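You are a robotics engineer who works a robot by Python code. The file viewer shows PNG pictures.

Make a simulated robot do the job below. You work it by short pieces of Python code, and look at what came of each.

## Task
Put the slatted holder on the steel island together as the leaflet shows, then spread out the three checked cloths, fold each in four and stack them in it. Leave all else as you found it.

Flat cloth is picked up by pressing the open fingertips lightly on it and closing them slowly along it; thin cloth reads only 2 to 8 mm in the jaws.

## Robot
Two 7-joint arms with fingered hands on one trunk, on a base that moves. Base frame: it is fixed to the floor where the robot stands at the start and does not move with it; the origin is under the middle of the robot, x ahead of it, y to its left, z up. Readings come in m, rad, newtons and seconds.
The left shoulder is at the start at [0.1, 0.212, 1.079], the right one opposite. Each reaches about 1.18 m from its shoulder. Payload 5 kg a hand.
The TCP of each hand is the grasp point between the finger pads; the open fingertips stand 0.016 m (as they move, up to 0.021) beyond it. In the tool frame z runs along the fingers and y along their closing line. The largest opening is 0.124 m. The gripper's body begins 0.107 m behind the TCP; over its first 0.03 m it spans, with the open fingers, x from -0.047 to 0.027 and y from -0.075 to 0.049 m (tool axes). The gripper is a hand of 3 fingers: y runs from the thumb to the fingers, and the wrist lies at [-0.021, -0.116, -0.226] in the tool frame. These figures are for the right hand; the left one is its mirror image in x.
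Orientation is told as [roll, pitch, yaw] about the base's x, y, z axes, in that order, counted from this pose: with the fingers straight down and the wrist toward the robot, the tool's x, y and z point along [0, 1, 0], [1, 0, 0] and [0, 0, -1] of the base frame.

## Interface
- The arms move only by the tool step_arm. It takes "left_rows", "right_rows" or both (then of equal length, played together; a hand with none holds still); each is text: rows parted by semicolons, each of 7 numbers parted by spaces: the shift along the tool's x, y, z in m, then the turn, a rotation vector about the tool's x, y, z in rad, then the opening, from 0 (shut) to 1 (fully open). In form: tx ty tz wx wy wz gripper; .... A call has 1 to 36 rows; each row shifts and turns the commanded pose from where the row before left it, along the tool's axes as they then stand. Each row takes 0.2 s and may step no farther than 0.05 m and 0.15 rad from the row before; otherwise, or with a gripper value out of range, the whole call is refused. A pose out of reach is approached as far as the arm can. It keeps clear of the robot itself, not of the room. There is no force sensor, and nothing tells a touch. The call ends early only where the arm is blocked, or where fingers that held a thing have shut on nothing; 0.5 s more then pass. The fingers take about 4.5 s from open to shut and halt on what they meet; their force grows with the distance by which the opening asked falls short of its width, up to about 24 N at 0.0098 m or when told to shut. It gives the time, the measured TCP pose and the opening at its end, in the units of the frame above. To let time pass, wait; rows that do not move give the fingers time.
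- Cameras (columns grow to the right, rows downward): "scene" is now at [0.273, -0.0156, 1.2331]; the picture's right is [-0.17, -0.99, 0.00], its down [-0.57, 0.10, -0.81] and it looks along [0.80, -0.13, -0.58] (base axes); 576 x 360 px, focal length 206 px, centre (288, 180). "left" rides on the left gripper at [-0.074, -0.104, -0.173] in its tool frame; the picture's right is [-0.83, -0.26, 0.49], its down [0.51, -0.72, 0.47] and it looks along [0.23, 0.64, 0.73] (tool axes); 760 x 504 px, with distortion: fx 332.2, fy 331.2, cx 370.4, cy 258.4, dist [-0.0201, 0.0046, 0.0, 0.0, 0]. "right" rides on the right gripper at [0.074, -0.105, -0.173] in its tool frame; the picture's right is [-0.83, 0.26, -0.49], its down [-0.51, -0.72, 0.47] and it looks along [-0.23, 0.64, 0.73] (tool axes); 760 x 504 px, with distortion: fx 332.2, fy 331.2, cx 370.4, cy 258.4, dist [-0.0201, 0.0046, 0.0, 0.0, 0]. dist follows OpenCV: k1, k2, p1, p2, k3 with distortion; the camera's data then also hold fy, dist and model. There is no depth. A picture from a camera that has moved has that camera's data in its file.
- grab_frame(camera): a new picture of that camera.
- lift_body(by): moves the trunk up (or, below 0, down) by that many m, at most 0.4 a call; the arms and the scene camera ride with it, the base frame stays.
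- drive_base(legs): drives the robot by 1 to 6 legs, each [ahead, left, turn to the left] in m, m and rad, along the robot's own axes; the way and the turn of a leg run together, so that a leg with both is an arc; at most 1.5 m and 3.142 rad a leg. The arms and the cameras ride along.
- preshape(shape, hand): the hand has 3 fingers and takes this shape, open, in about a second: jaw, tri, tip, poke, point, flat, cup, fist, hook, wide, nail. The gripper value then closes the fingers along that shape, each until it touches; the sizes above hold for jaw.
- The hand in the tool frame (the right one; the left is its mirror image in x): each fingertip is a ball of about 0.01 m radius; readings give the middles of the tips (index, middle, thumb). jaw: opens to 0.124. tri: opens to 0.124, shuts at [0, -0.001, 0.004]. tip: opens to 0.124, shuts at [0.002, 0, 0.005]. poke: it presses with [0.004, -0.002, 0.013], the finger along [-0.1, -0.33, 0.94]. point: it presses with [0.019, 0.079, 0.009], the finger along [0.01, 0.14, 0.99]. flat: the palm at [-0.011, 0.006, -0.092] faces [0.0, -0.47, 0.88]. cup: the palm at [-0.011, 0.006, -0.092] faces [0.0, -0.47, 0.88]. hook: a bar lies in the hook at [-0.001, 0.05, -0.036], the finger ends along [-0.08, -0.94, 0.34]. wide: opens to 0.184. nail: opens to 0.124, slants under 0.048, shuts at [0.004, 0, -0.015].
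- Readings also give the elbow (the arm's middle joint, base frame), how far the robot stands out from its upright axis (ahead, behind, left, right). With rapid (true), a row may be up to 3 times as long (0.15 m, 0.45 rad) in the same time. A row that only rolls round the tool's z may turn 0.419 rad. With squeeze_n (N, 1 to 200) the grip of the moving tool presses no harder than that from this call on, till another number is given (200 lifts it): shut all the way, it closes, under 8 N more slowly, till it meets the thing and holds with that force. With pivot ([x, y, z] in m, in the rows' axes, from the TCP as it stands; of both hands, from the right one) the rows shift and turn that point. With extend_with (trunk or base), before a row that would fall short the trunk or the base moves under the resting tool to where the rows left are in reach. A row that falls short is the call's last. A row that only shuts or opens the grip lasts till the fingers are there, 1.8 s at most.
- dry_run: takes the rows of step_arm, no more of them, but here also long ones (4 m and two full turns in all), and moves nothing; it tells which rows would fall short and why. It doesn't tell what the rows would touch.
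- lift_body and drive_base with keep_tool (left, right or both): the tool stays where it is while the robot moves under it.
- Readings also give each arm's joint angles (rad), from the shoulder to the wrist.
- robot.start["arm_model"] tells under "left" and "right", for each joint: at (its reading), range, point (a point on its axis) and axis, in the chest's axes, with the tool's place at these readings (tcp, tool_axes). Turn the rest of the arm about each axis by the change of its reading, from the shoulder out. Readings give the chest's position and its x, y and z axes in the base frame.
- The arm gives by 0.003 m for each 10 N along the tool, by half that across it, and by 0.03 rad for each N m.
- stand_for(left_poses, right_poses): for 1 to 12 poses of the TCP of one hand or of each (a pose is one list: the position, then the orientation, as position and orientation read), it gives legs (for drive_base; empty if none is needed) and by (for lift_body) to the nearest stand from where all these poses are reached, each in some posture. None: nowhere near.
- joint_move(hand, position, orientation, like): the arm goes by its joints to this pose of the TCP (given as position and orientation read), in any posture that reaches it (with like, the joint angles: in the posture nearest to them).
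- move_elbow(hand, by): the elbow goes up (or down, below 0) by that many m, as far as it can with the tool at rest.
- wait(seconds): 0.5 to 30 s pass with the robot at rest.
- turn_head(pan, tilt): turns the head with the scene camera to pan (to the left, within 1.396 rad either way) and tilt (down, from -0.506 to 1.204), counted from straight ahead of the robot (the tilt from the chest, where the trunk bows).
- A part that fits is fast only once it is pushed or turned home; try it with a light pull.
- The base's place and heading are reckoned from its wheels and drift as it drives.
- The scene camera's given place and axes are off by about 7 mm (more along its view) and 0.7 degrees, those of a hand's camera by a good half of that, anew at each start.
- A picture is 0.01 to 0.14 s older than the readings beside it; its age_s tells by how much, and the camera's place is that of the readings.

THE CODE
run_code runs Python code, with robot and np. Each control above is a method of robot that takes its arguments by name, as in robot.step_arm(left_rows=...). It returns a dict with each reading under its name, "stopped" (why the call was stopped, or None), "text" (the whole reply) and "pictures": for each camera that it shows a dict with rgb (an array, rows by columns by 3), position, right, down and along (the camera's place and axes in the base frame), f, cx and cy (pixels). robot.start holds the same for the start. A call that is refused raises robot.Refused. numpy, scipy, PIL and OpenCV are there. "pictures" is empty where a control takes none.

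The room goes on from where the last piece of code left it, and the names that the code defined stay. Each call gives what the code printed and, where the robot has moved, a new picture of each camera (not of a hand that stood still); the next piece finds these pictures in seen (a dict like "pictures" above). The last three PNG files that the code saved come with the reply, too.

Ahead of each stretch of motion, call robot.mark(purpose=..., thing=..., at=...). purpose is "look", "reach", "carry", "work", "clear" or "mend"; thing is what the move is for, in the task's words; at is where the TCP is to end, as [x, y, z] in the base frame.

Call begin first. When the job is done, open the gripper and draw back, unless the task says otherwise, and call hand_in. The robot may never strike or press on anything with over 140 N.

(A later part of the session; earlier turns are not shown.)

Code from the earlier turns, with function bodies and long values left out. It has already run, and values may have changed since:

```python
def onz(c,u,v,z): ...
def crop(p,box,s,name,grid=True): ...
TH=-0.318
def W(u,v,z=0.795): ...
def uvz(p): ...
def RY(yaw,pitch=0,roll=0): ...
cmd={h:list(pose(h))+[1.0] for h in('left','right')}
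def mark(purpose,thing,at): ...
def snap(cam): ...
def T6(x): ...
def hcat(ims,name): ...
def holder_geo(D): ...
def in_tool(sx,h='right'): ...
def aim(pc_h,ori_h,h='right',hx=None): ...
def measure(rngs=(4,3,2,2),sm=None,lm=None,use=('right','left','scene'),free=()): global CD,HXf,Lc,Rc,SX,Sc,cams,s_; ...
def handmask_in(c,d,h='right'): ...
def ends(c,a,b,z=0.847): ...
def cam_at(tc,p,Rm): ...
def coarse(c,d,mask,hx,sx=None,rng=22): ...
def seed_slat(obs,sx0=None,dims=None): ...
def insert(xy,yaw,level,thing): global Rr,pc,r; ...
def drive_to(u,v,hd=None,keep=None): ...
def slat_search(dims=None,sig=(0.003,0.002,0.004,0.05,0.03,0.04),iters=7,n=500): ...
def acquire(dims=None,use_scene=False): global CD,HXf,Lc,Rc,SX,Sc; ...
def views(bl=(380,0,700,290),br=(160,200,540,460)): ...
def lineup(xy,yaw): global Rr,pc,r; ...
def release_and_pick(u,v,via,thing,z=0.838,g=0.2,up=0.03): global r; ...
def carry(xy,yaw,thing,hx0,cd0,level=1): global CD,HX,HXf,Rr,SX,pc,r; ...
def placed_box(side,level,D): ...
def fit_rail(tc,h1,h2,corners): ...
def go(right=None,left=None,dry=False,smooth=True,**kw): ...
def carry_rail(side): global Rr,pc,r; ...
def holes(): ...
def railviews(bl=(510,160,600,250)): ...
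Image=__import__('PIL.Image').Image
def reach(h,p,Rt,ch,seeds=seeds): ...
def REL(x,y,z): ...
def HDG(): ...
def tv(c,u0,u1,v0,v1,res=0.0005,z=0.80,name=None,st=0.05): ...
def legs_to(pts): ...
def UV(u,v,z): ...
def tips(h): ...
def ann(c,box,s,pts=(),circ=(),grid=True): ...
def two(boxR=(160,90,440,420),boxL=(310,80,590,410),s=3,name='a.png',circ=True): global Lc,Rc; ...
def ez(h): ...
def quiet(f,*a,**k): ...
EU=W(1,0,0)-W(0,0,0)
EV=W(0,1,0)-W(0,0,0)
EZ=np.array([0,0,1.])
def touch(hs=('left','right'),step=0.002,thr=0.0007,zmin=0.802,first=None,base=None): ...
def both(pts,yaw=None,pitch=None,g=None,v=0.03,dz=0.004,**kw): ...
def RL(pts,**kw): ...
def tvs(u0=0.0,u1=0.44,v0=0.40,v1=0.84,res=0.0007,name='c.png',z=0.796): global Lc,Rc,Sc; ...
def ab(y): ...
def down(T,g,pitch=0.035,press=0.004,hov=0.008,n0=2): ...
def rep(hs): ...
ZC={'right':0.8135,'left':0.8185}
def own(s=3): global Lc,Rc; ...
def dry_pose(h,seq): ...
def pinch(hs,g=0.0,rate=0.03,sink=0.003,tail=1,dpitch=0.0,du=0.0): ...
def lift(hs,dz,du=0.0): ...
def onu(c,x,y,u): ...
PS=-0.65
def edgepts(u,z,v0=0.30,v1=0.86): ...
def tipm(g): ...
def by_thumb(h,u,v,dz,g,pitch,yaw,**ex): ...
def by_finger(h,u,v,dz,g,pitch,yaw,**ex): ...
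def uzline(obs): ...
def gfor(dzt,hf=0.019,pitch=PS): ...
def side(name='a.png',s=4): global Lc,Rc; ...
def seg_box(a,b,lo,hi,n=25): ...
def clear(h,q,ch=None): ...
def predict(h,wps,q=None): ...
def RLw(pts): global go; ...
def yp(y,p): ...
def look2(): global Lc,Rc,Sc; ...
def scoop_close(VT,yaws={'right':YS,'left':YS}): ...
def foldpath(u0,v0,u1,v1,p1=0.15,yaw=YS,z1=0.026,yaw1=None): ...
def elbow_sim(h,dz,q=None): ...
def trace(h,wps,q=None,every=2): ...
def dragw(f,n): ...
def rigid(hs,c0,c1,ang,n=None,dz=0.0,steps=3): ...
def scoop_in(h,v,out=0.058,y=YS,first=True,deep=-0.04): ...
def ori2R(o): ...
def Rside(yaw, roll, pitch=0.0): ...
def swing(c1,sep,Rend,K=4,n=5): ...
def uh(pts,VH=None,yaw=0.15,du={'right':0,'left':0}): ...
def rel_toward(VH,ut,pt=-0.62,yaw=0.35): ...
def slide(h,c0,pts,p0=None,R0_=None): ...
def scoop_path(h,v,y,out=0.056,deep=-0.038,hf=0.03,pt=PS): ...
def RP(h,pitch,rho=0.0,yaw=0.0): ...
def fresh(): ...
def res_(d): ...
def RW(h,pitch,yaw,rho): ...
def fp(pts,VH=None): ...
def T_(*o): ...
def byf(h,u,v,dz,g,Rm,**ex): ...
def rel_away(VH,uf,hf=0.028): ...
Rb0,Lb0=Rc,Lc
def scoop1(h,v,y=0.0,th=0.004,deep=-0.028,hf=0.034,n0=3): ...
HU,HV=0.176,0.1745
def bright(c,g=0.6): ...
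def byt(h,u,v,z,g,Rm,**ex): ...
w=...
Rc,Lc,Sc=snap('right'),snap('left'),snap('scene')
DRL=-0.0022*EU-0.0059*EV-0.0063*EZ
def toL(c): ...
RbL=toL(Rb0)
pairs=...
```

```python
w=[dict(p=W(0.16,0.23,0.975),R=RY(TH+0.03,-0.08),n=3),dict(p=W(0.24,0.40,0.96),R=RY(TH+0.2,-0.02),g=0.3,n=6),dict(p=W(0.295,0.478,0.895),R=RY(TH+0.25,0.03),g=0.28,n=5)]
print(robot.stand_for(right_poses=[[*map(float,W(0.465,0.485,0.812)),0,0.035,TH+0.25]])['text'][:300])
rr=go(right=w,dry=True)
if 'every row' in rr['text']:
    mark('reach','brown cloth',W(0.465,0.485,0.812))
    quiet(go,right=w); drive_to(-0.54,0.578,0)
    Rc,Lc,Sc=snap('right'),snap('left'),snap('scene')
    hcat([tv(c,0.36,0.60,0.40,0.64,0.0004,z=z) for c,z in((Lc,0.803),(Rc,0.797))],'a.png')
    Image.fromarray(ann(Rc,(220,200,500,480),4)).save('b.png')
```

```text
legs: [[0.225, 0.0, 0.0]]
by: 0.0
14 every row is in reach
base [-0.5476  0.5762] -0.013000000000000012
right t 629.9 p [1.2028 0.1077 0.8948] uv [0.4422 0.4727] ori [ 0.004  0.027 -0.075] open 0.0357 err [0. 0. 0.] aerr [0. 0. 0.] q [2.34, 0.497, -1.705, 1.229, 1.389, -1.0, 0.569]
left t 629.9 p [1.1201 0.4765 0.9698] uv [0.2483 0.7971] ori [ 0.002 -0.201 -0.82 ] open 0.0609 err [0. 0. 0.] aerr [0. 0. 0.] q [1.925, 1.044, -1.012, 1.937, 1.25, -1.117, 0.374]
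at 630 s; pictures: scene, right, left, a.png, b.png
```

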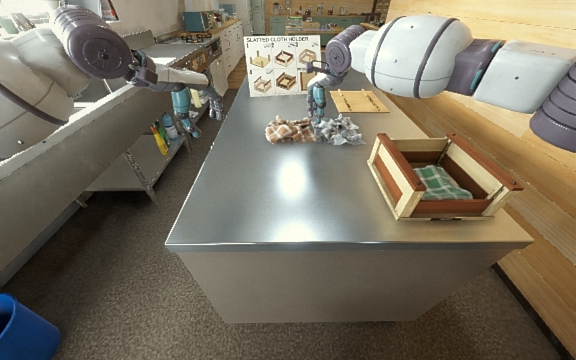

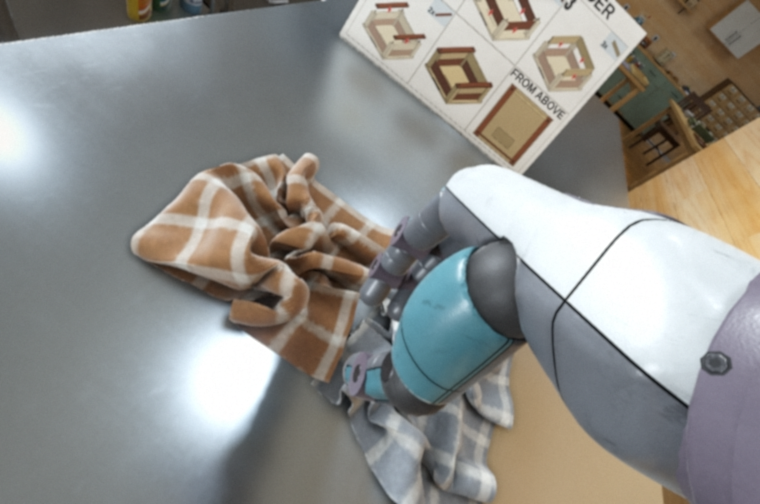

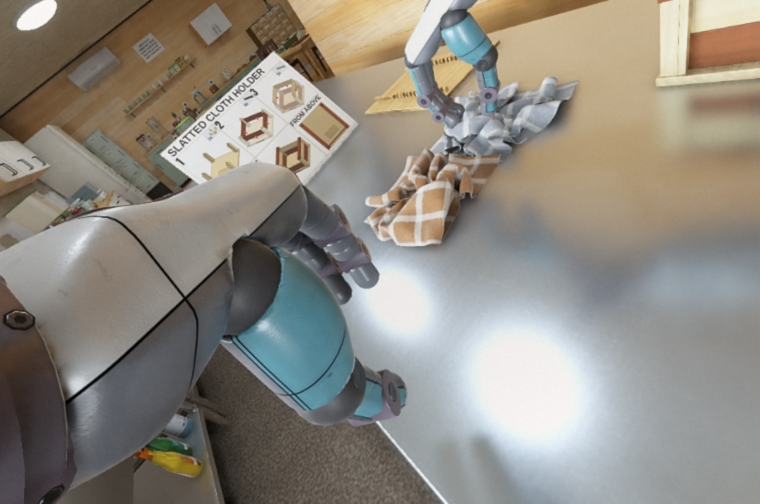

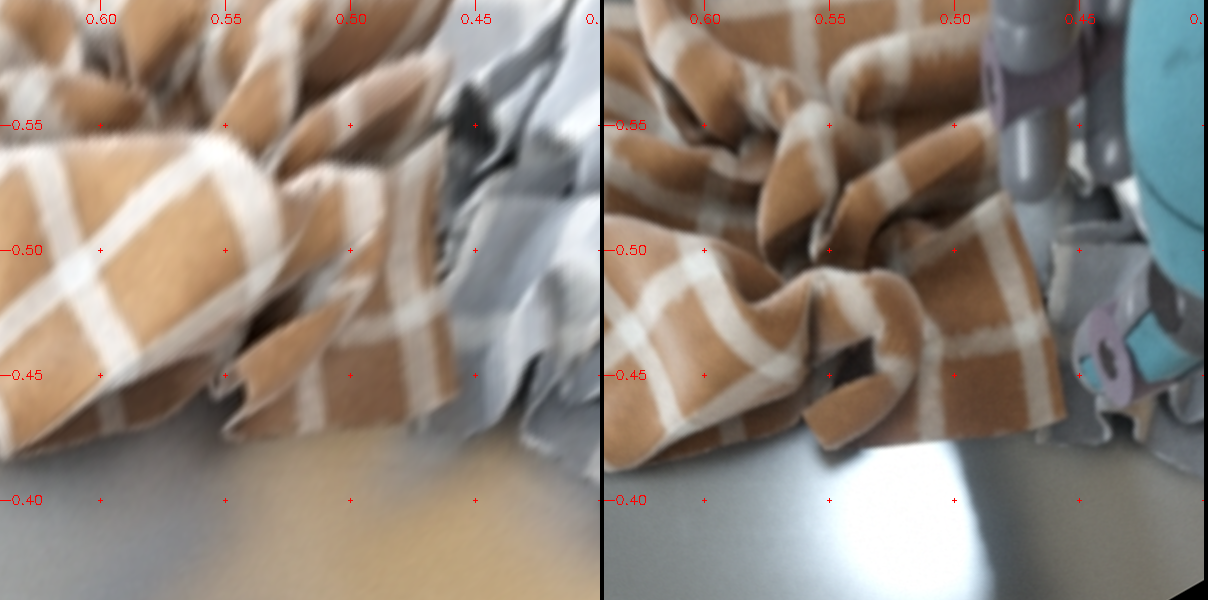

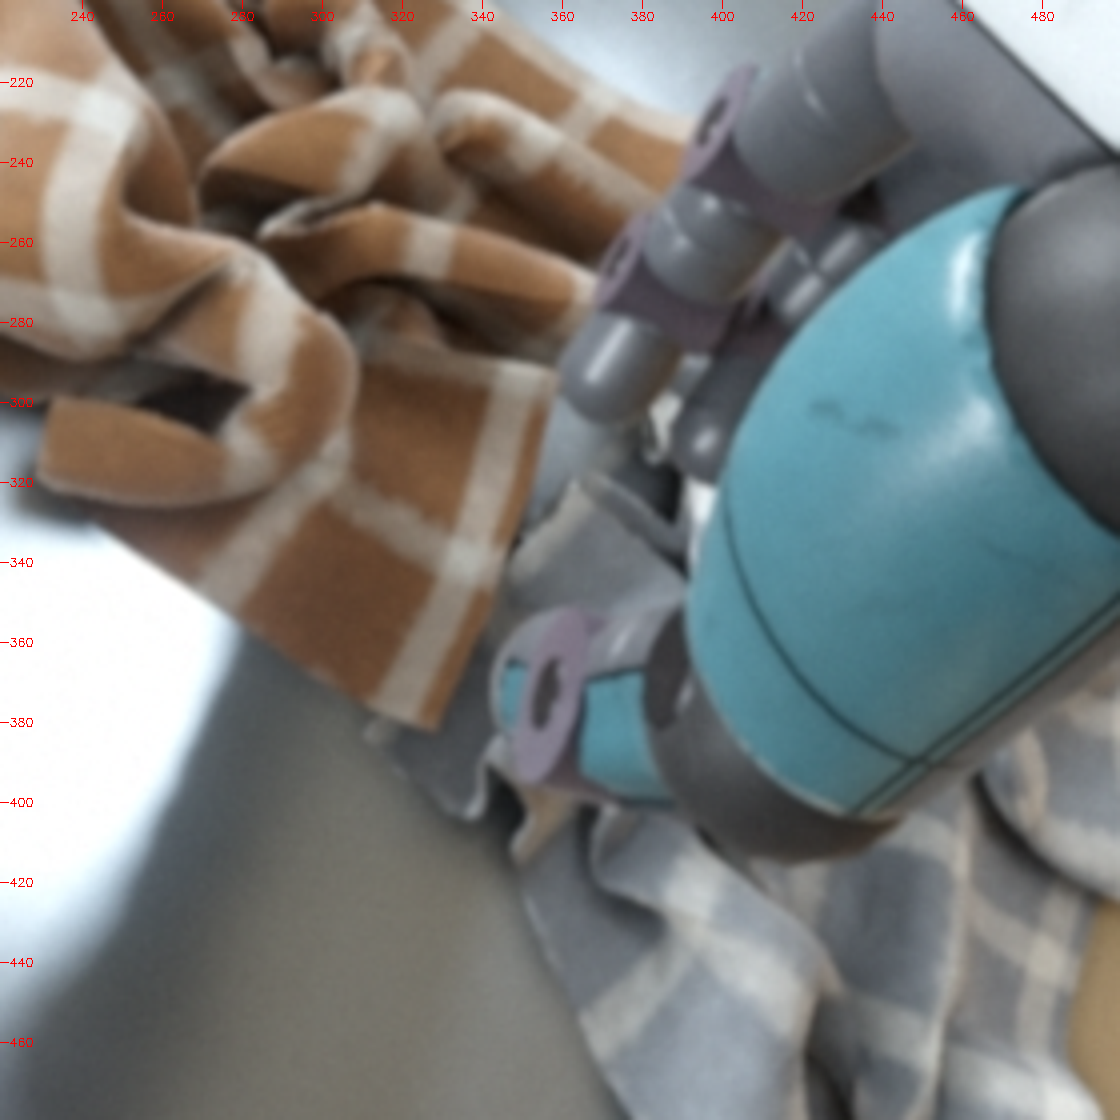

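```python
cB=(0.4575,0.4855)
w=[dict(p=W(cB[0]-0.002,cB[1],ZC['right']+0.03),R=RY(TH+0.2,0.035),n=3),dict(p=W(*cB,ZC['right']+0.006),n=3),dict(p=W(*cB,ZC['right']-0.0025),n=2)]
rr=go(right=w,dry=True)
if 'every row' in rr['text']:
    mark('reach','brown cloth',w[-1]['p'])
    quiet(go,right=w,smooth=False); rep(['right'])
    Rc,Lc,Sc=snap('right'),snap('left'),snap('scene')
    hcat([ann(Rc,(260,220,480,440),4),ann(Lc,(400,90,560,250),5)],'a.png')
```

```text
8 every row is in reach
right uvz [0.459  0.4858 0.8136] ez 0.0043 open 0.0366 [[0.008, 0.0266, 0.0032], [-0.0159, 0.0277, 0.0043], [-0.0007, -0.0288, 0.0027]] [-0.007  0.     0.001]
at 632 s; pictures: scene, right, a.png
```

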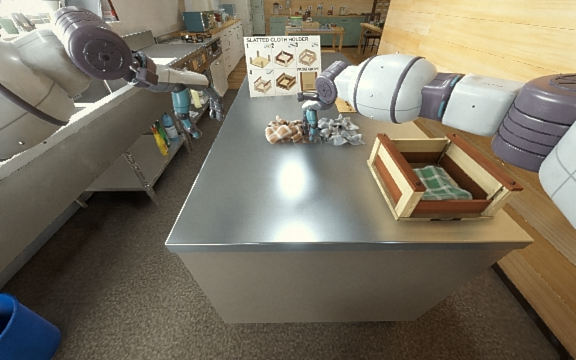

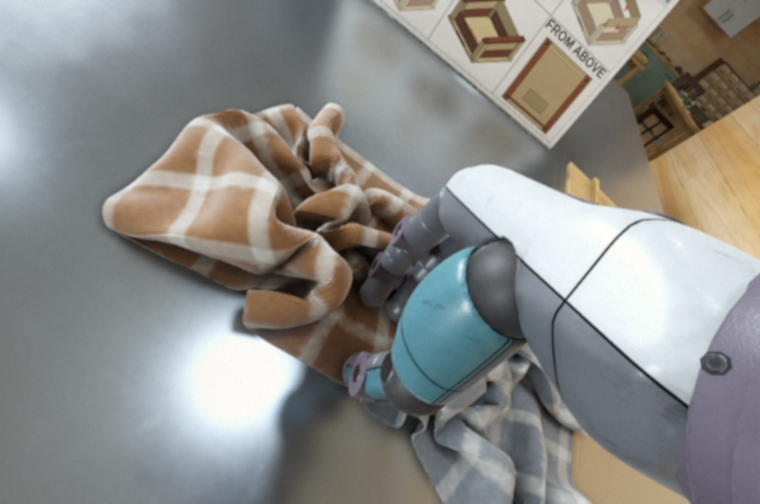

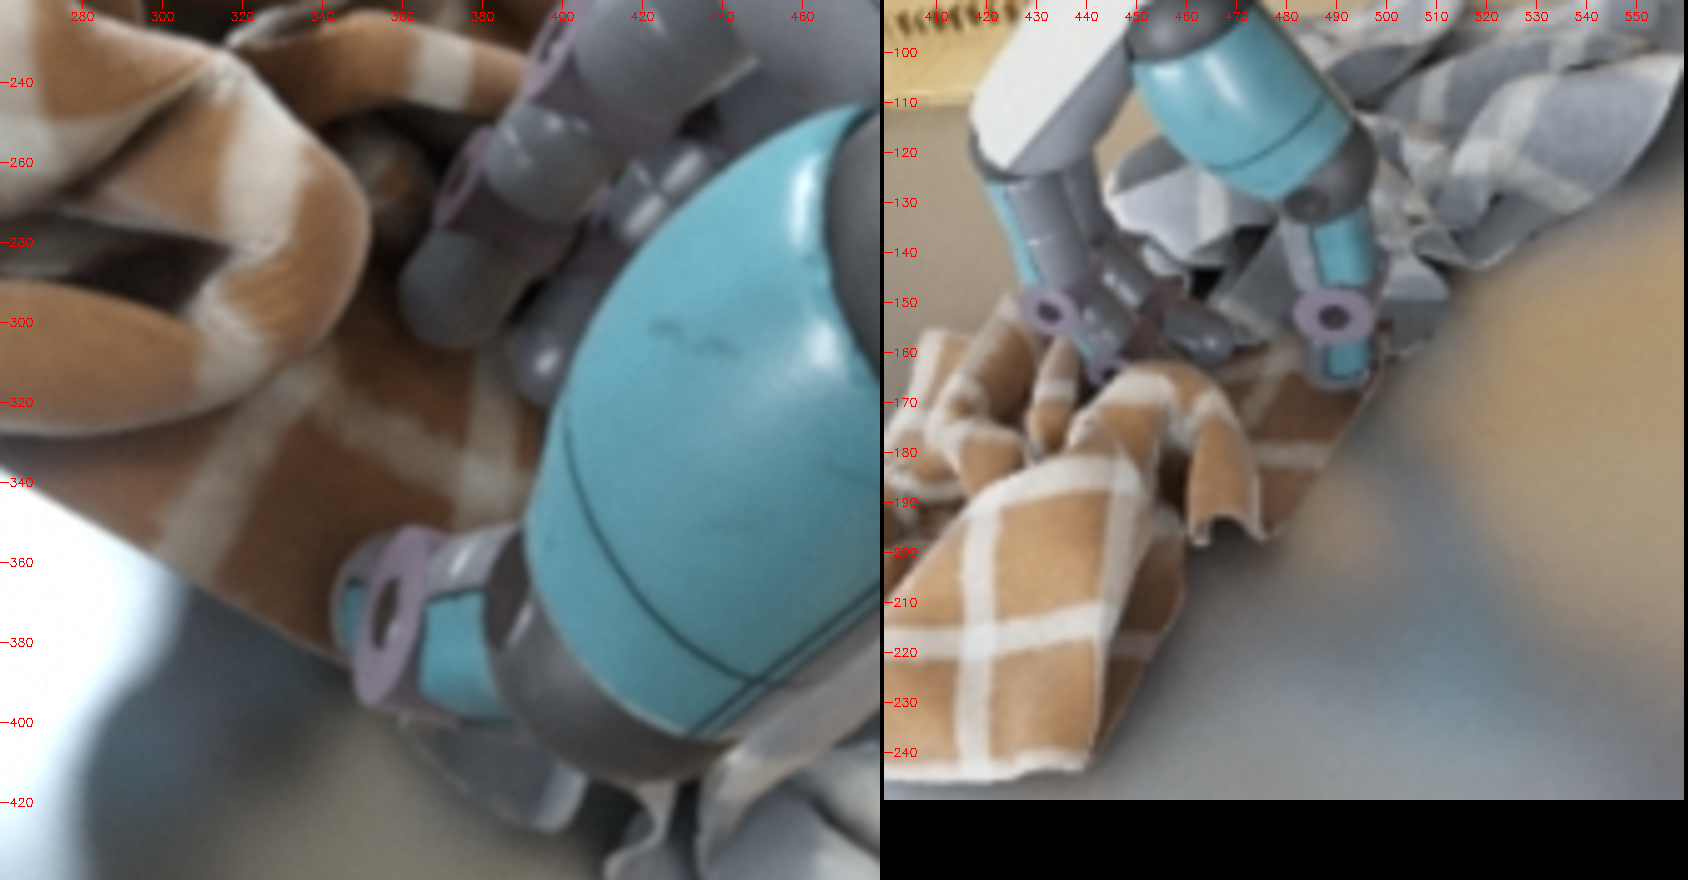

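```python
p0=cmd['right'][0]
w=[dict(p=p0+0.001*EZ,g=0.11,n=7),dict(g=0.0,n=1),dict(n=4)]
quiet(go,right=w,smooth=False); rep(['right'])
Rc,Lc,Sc=snap('right'),snap('left'),snap('scene')
hcat([ann(Rc,(260,220,480,440),4),ann(Lc,(400,90,560,250),5)],'a.png')
```

```text
right uvz [0.4578 0.487  0.8134] ez 0.0031 open 0.0 [[0.0083, 0.0017, 0.004], [-0.0147, 0.001, 0.0027], [-0.0023, -0.0082, 0.0039]] [ 0.002 -0.    -0.001]
at 637 s; pictures: scene, right, a.png
```

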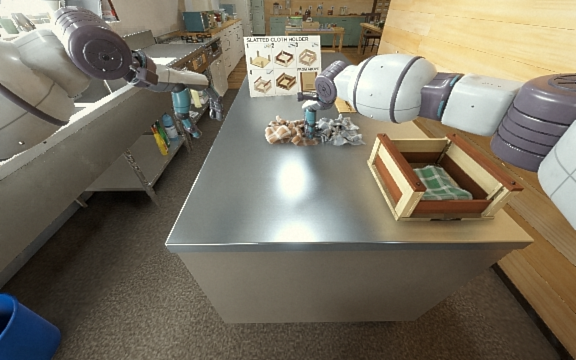

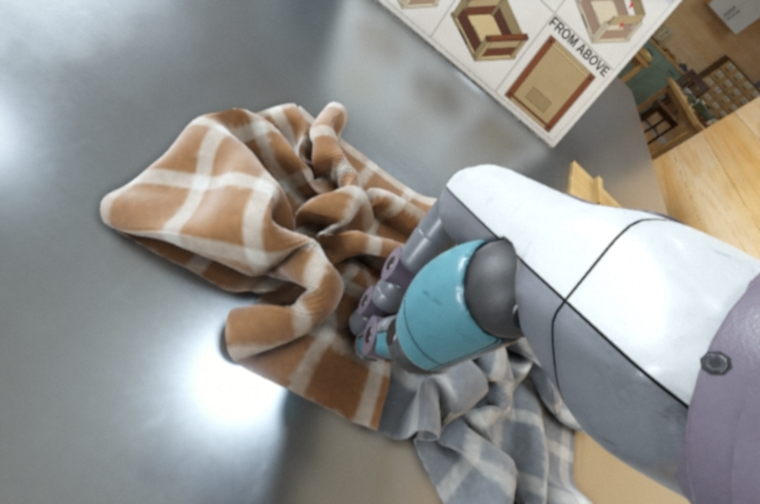

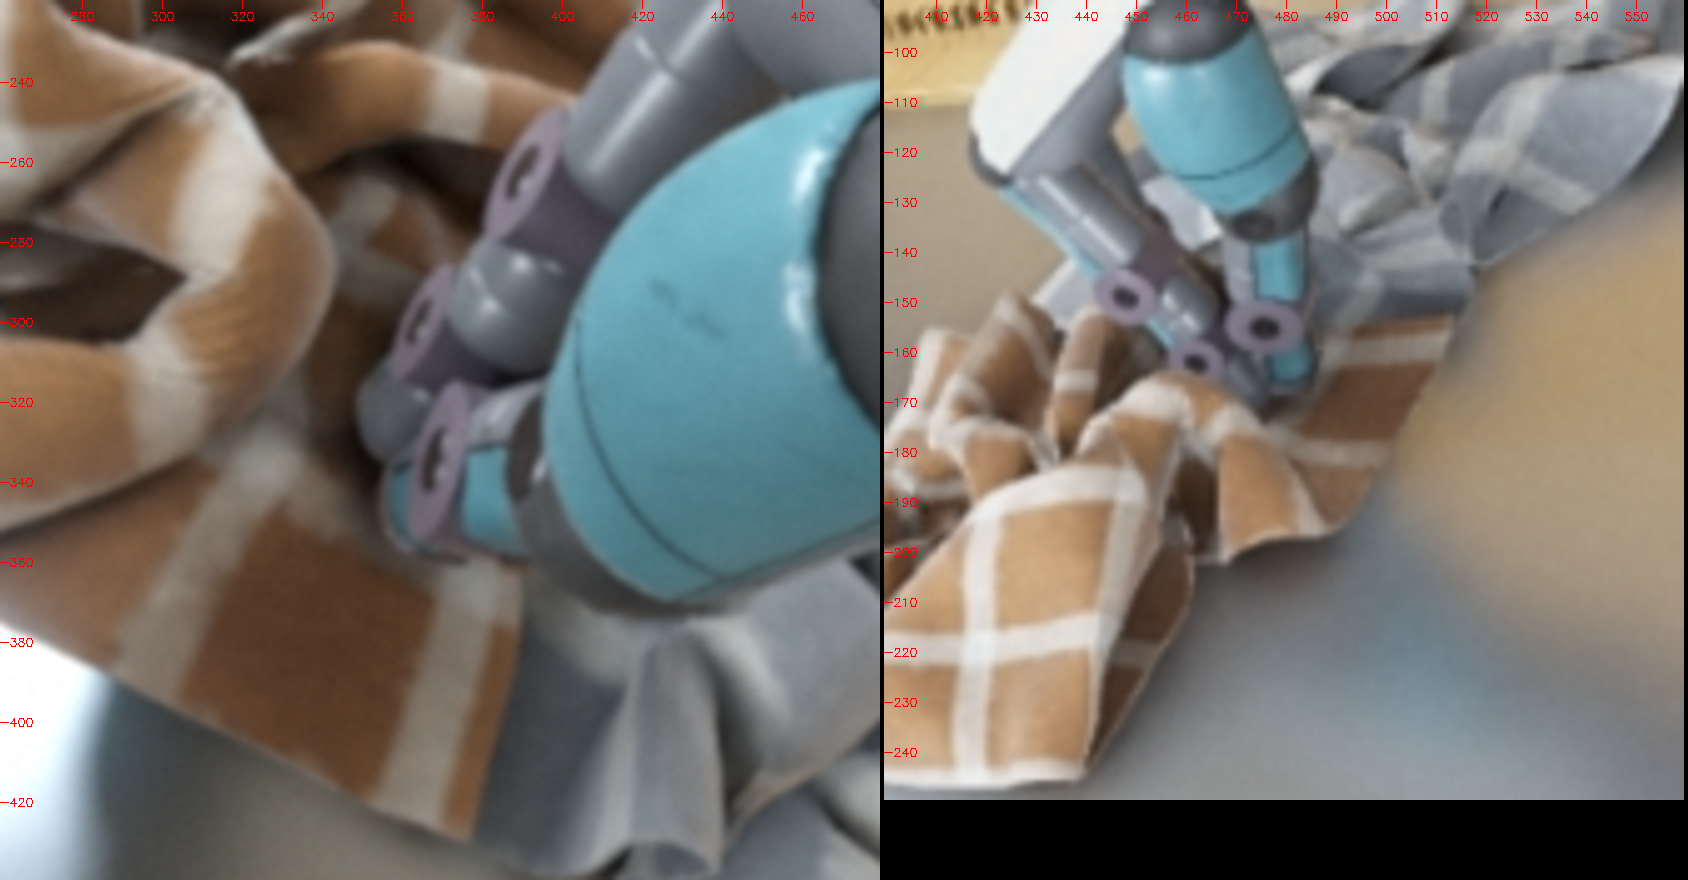

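```python
for x,y in ((377,429),(296,392),(389,365),(325,333)): print(uvz(onz(Rc,x,y,0.798)))
print([uvz(t) for t in tips('right')])
hcat([tv(c,0.36,0.60,0.40,0.64,0.0004,z=z) for c,z in((Lc,0.803),(Rc,0.798))],'a.png')
zc=0.8098
w=[dict(p=W(0.43,0.50,zc),n=3),dict(p=W(0.30,0.515,zc),n=6),dict(p=W(0.03,0.50,zc),R=RY(TH+0.1,0.035),n=11),dict(p=W(0.012,0.50,zc),n=2),dict(p=W(0.012,0.5,zc+0.04),n=3)]
go(right=w,dry=True); predict('right',w);
print('edge by scene',[uvz(onz(Sc,x,y,0.80)) for x,y in ((200,243),(300,242.5),(450,241.5))])
```

```text
[0.4129 0.4496 0.798 ]
[0.4018 0.5031 0.798 ]
[0.4512 0.4606 0.798 ]
[0.4405 0.5086 0.798 ]
[array([0.4577, 0.4954, 0.8093]), array([0.4616, 0.4727, 0.8107]), array([0.4501, 0.483 , 0.8098])]
25 every row is in reach
right pred clear holder/table [0.082 0.147] end elbow [-0.11    0.0292  1.1384] q [ 2.4012  0.837  -1.7733  2.4756  0.9884 -1.4261  1.6039] e 0.0000
edge by scene [array([-0.014 ,  0.7755,  0.8   ]), array([-0.0145,  0.5443,  0.8   ]), array([-0.0146,  0.1952,  0.8   ])]
at 637 s; pictures: scene, a.png
```

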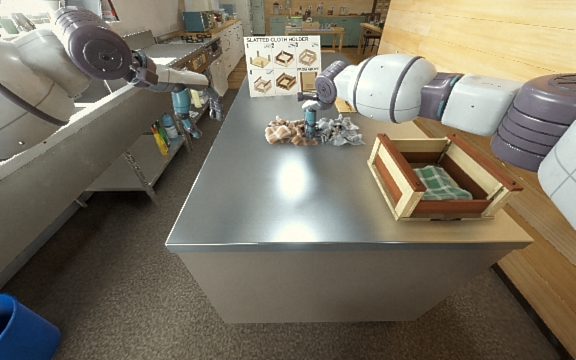

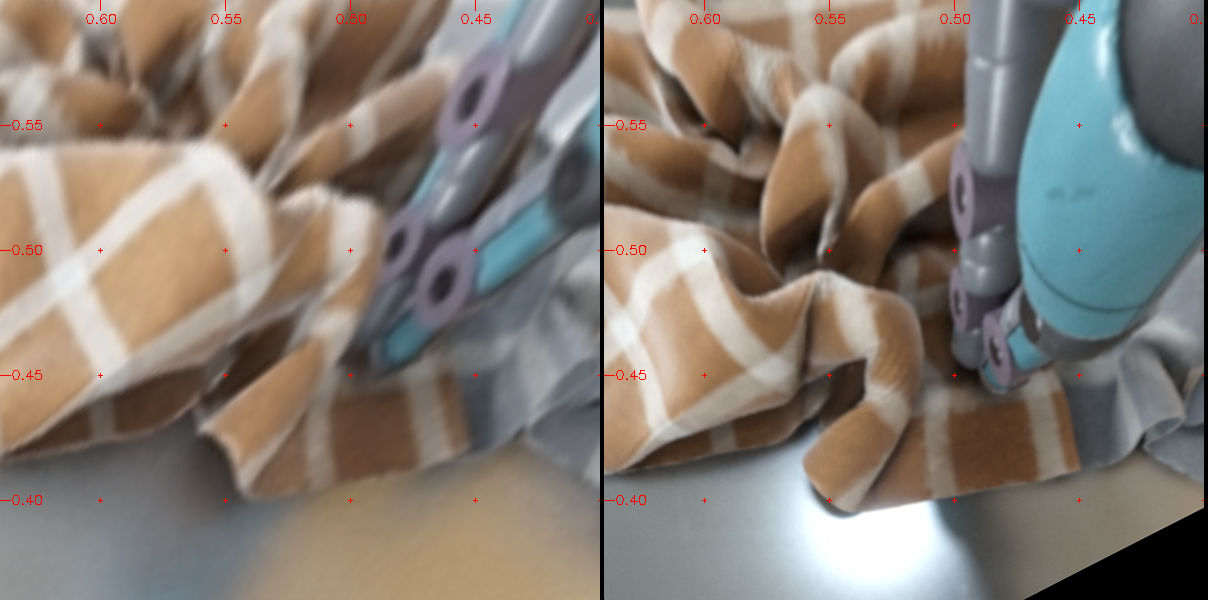

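```python
w=[dict(p=W(0.44,0.503,0.8105),n=3),dict(p=W(0.37,0.515,0.8102),R=RY(TH+0.16,0.035),n=4)]
mark('work','brown cloth',W(0.009,0.5,0.81))
quiet(go,right=w); rep(['right'])
Rc,Lc,Sc=snap('right'),snap('left'),snap('scene')
hcat([tv(c,0.28,0.62,0.36,0.70,0.0005,z=z) for c,z in((Lc,0.803),(Rc,0.798))],'a.png')
```

```text
right uvz [0.3718 0.5151 0.8129] ez 0.0027 open 0.0 [[0.0083, 0.0017, 0.004], [-0.0155, 0.0008, 0.0036], [-0.0023, -0.0082, 0.0039]] [-0.007 -0.003 -0.001]
at 639 s; pictures: scene, right, a.png
```

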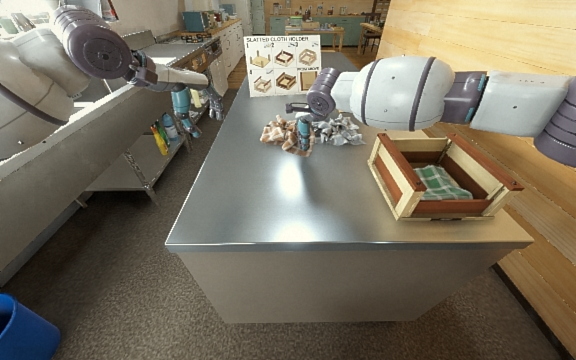

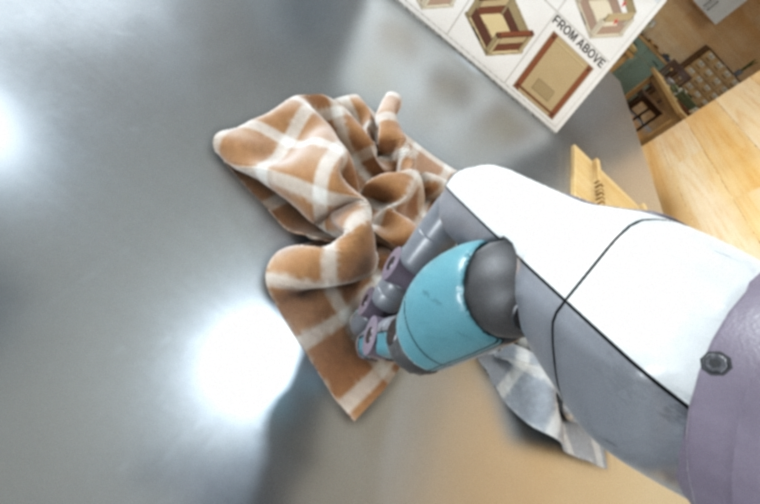

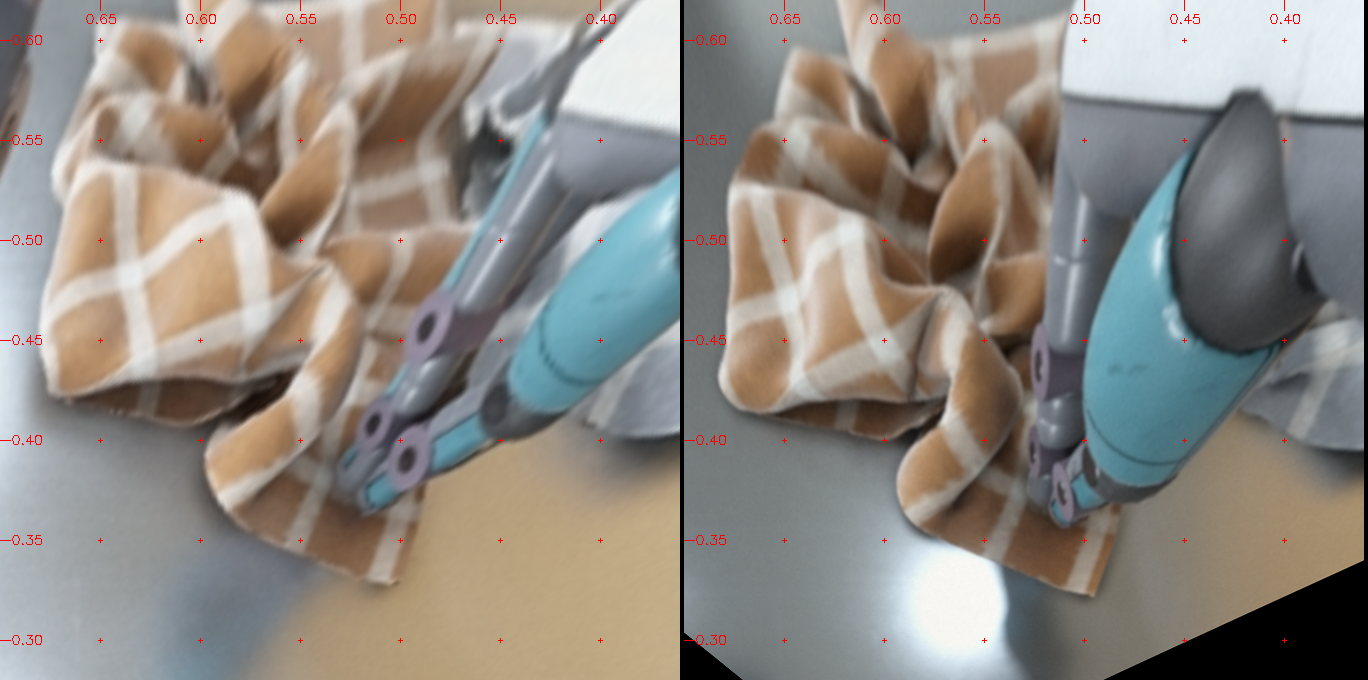

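```python
w=[dict(p=W(0.35,0.515,0.8085),n=2),dict(p=W(0.10,0.505,0.8085),R=RY(TH+0.2,0.02),n=12),dict(p=W(0.07,0.505,0.8085),n=3)]
quiet(go,right=w); rep(['right'])
Rc,Lc,Sc=snap('right'),snap('left'),snap('scene')
hcat([tv(c,-0.04,0.44,0.36,0.72,0.0006,z=z) for c,z in((Lc,0.803),(Rc,0.798),(Sc,0.801))],'a.png')
```

```text
right uvz [0.0721 0.505  0.8134] ez 0.0049 open 0.0 [[0.0083, 0.0017, 0.004], [-0.0155, 0.0008, 0.0036], [-0.0025, -0.0065, 0.0039]] [-0.001  -0.0039  0.004 ]
at 643 s; pictures: scene, right, a.png
```

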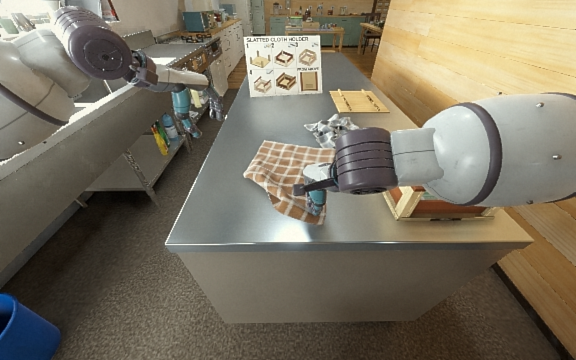

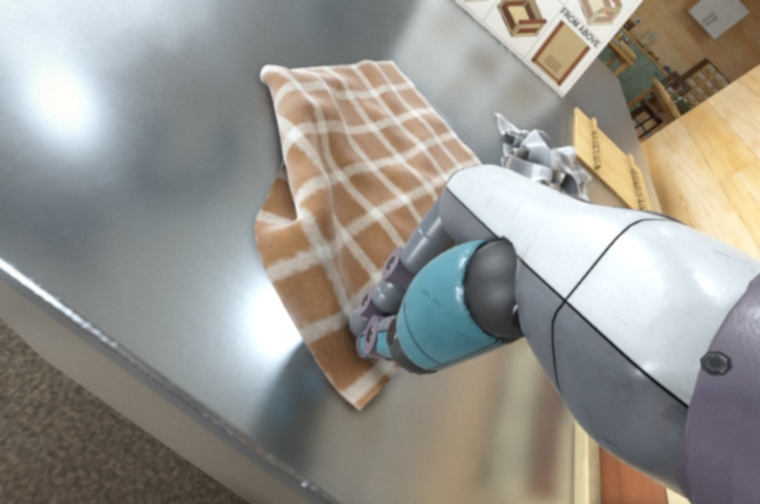

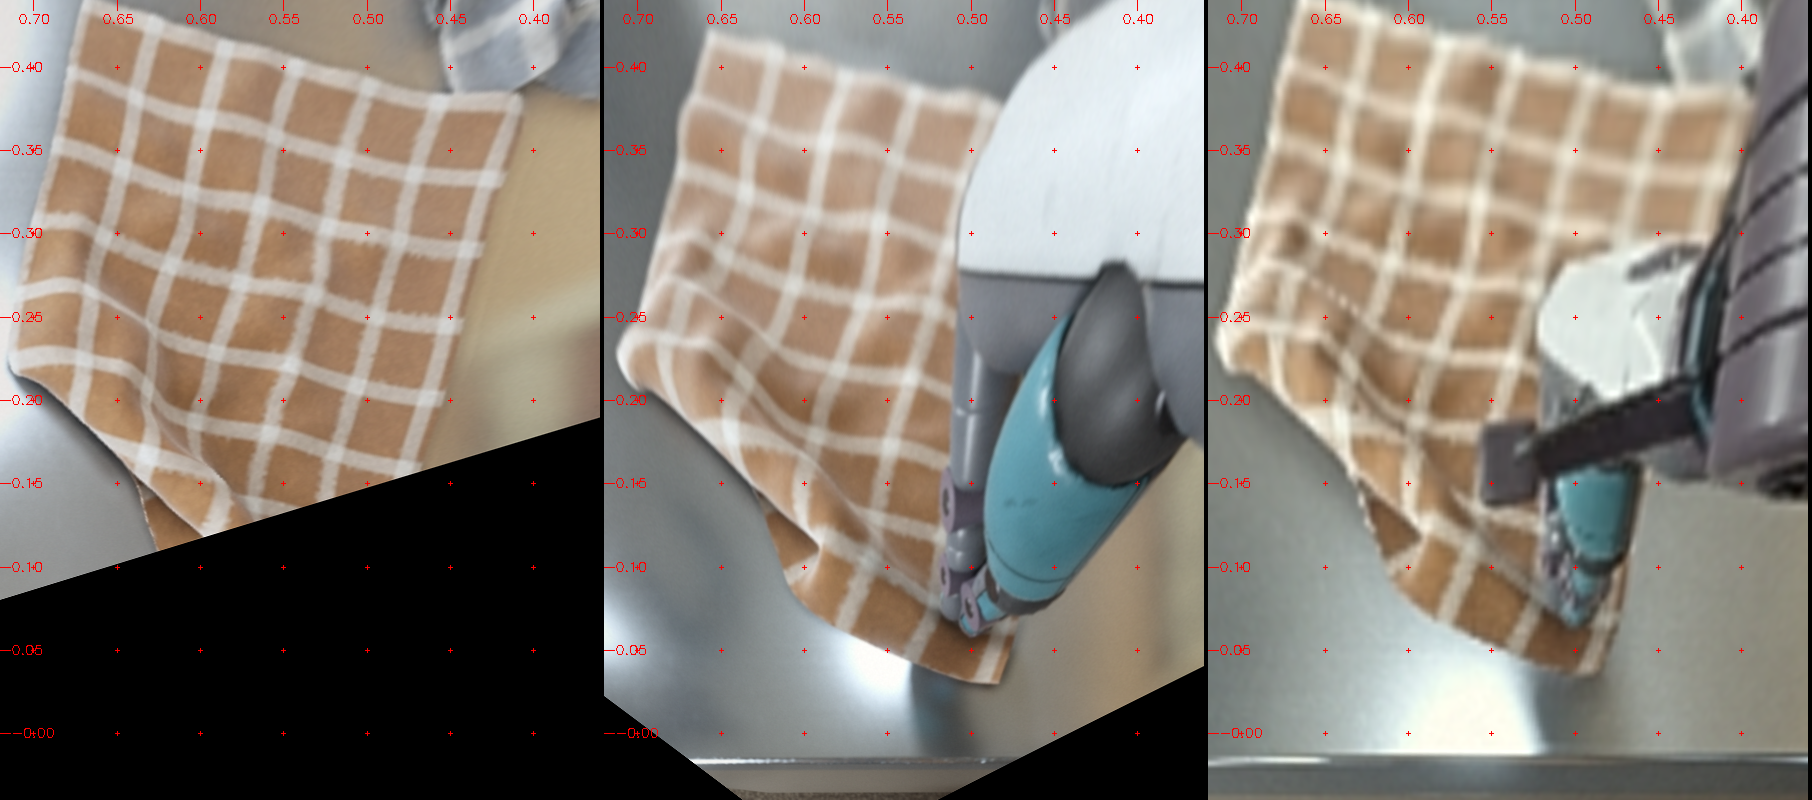

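```python
w=[dict(p=W(0.008,0.505,0.8092),R=RY(TH+0.22,0.05),n=4),dict(p=W(-0.004,0.505,0.8095),n=2),dict(n=1),dict(p=W(-0.003,0.505,0.832),n=2),dict(p=W(-0.003,0.505,0.865),R=RY(TH+0.3,-0.03),g=0.4,n=3)]
rr=go(right=w,dry=True,smooth=False)
if 'every row' in rr['text']:
    quiet(go,right=w,smooth=False)
    mark('reach','brown cloth',W(-0.02,0.505,0.81))
    drive_to(-0.6945,0.578,0,keep='right')
    Rc,Lc,Sc=snap('right'),snap('left'),snap('scene')
    hcat([tv(c,-0.08,0.40,0.36,0.72,0.0006,z=z) for c,z in((Lc,0.803),(Rc,0.798),(Sc,0.801))],'a.png')
    Image.fromarray(ann(Rc,(120,200,500,504),3)).save('b.png')
```

```text
12 right hand would fall short: row 11, 12 (row 11: joint 4 at its end (1 is at the shoulder); short by 0.007 m and 0.017 rad; the last pose is in reach with the trunk moved by 0.05 m; with extend_with the robot looks for a place from which the rows are in reach)
right fingertips at the last pose, as now bent (base frame): [[0.792, 0.285, 0.86], [0.79, 0.262, 0.86], [0.783, 0.274, 0.86]]
at 643 s; pictures: scene
```

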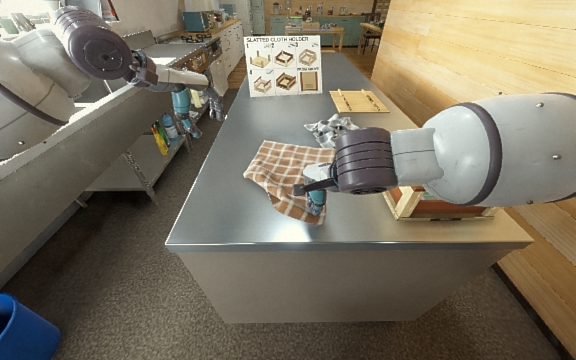

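```python
w=[dict(p=W(0.008,0.505,0.8092),R=RY(TH+0.22,0.05),n=4),dict(p=W(-0.004,0.505,0.8095),n=2),dict(n=1),dict(p=W(-0.002,0.505,0.832),n=2),dict(p=W(0.003,0.505,0.858),R=RY(TH+0.3,0.04),g=0.4,n=3)]
rr=go(right=w,dry=True,smooth=False)
if 'every row' in rr['text']:
    quiet(go,right=w,smooth=False)
    mark('reach','brown cloth',W(-0.02,0.505,0.81))
    drive_to(-0.6945,0.578,0,keep='right')
    Rc,Lc,Sc=snap('right'),snap('left'),snap('scene')
    hcat([tv(c,-0.08,0.40,0.36,0.72,0.0006,z=z) for c,z in((Lc,0.803),(Rc,0.798),(Sc,0.801))],'a.png')
    Image.fromarray(ann(Rc,(120,200,500,504),3)).save('b.png')
```

```text
12 every row is in reach
base [-0.6906  0.5773] 0.0030000000000000027
right t 649.0 p [0.7986 0.2742 0.8571] uv [0.0062 0.5044] ori [-0.003  0.044 -0.016] open 0.0484 err [0. 0. 0.] aerr [0. 0. 0.] q [2.395, 0.822, -1.772, 2.133, 1.1, -1.155, 1.141]
left t 649.0 p [0.9849 0.5318 0.9694] uv [0.1026 0.8074] ori [ 0.002 -0.199 -0.808] open 0.0609 err [0. 0. 0.] aerr [0. 0. 0.] q [1.922, 1.044, -1.014, 1.937, 1.248, -1.114, 0.375]
at 649 s; pictures: scene, right, left, a.png, b.png
```

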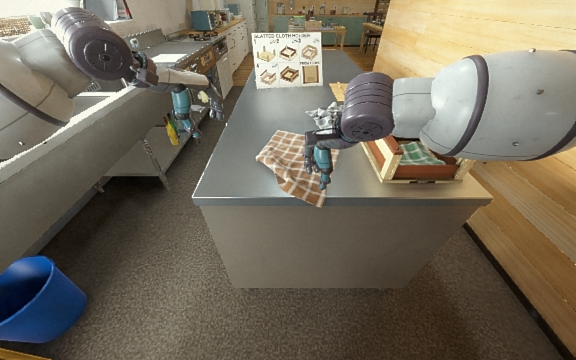

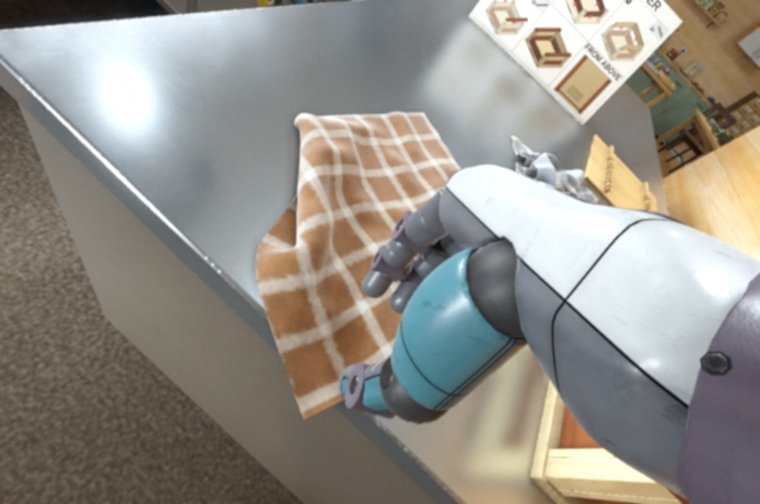

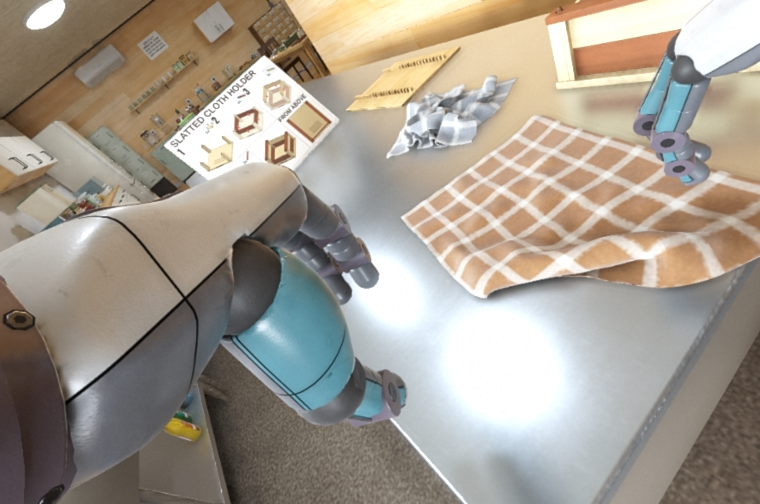

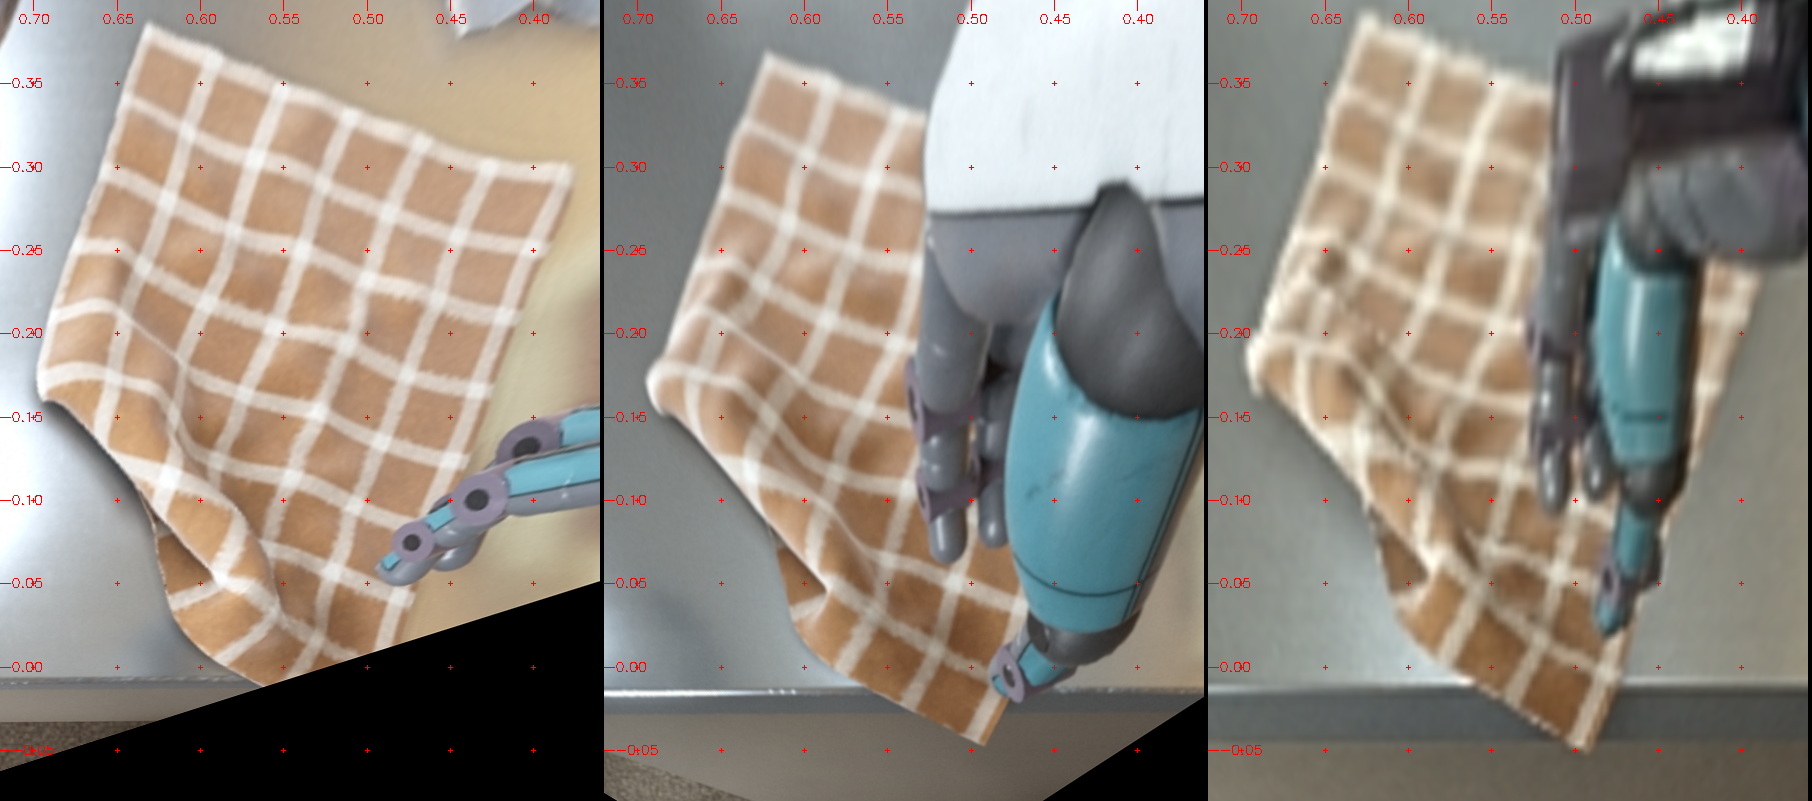

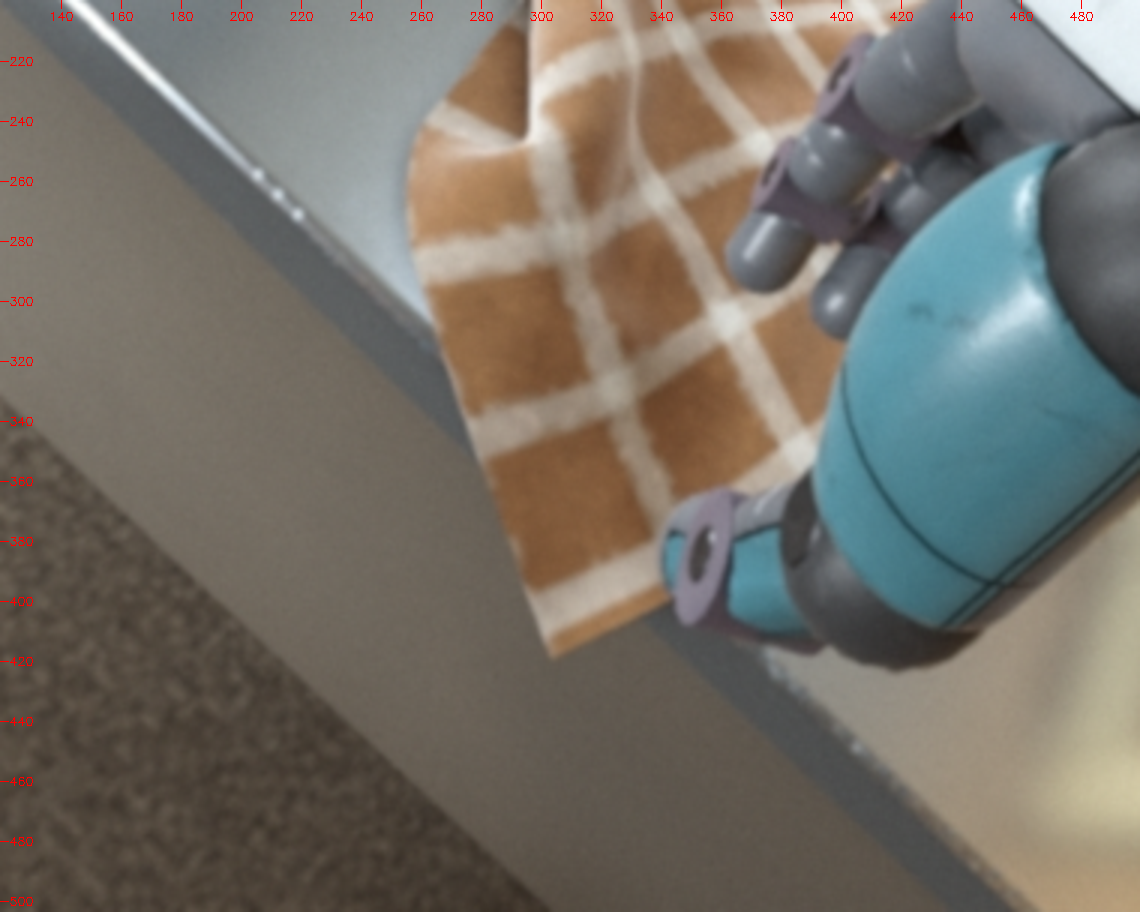

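```python
print([onu(Rc,x,y,-0.0135).round(4) for x,y in ((207,259),(405,448),(160,231),(400,471))])
UE={'right':-0.0135,'left':-0.0113}
VT={'right':0.498}
h='right'; ue=UE[h]; g1=gfor(-0.036,0.03)
w=[by_thumb(h,ue-0.058,0.487,0.022,g1,-0.3,0.35,n=4),by_thumb(h,ue-0.054,0.487,-0.03,g1,PS,0.35,n=4),by_thumb(h,ue-0.017,0.498,-0.036,g1,PS,0.35,n=4),
   by_thumb(h,ue-0.0145,0.498,-0.026,gfor(-0.026,0.03),PS,0.35,n=2),by_thumb(h,ue-0.014,0.498,-0.016,gfor(-0.016,0.03),PS,0.35,n=3)]
mark('reach','brown cloth',w[-1]['p'])
quiet(go,right=w); rep(['right']); Rc=snap('right'); Image.fromarray(ann(Rc,(200,220,520,504),3)).save('a.png')
```

```text
[array([-0.0135,  0.6196,  0.7952]), array([-0.0135,  0.4167,  0.7981]), array([-0.0135,  0.6669,  0.7691]), array([-0.0135,  0.3875,  0.754 ])]
right uvz [0.0003 0.5084 0.8059] ez 0.0006 open 0.0585 [[0.0074, 0.0385, 0.0051], [-0.0159, 0.0391, 0.0047], [0.0003, -0.0396, 0.0025]] [-0.003   0.0008  0.0016]
at 653 s; pictures: scene, right, a.png
```

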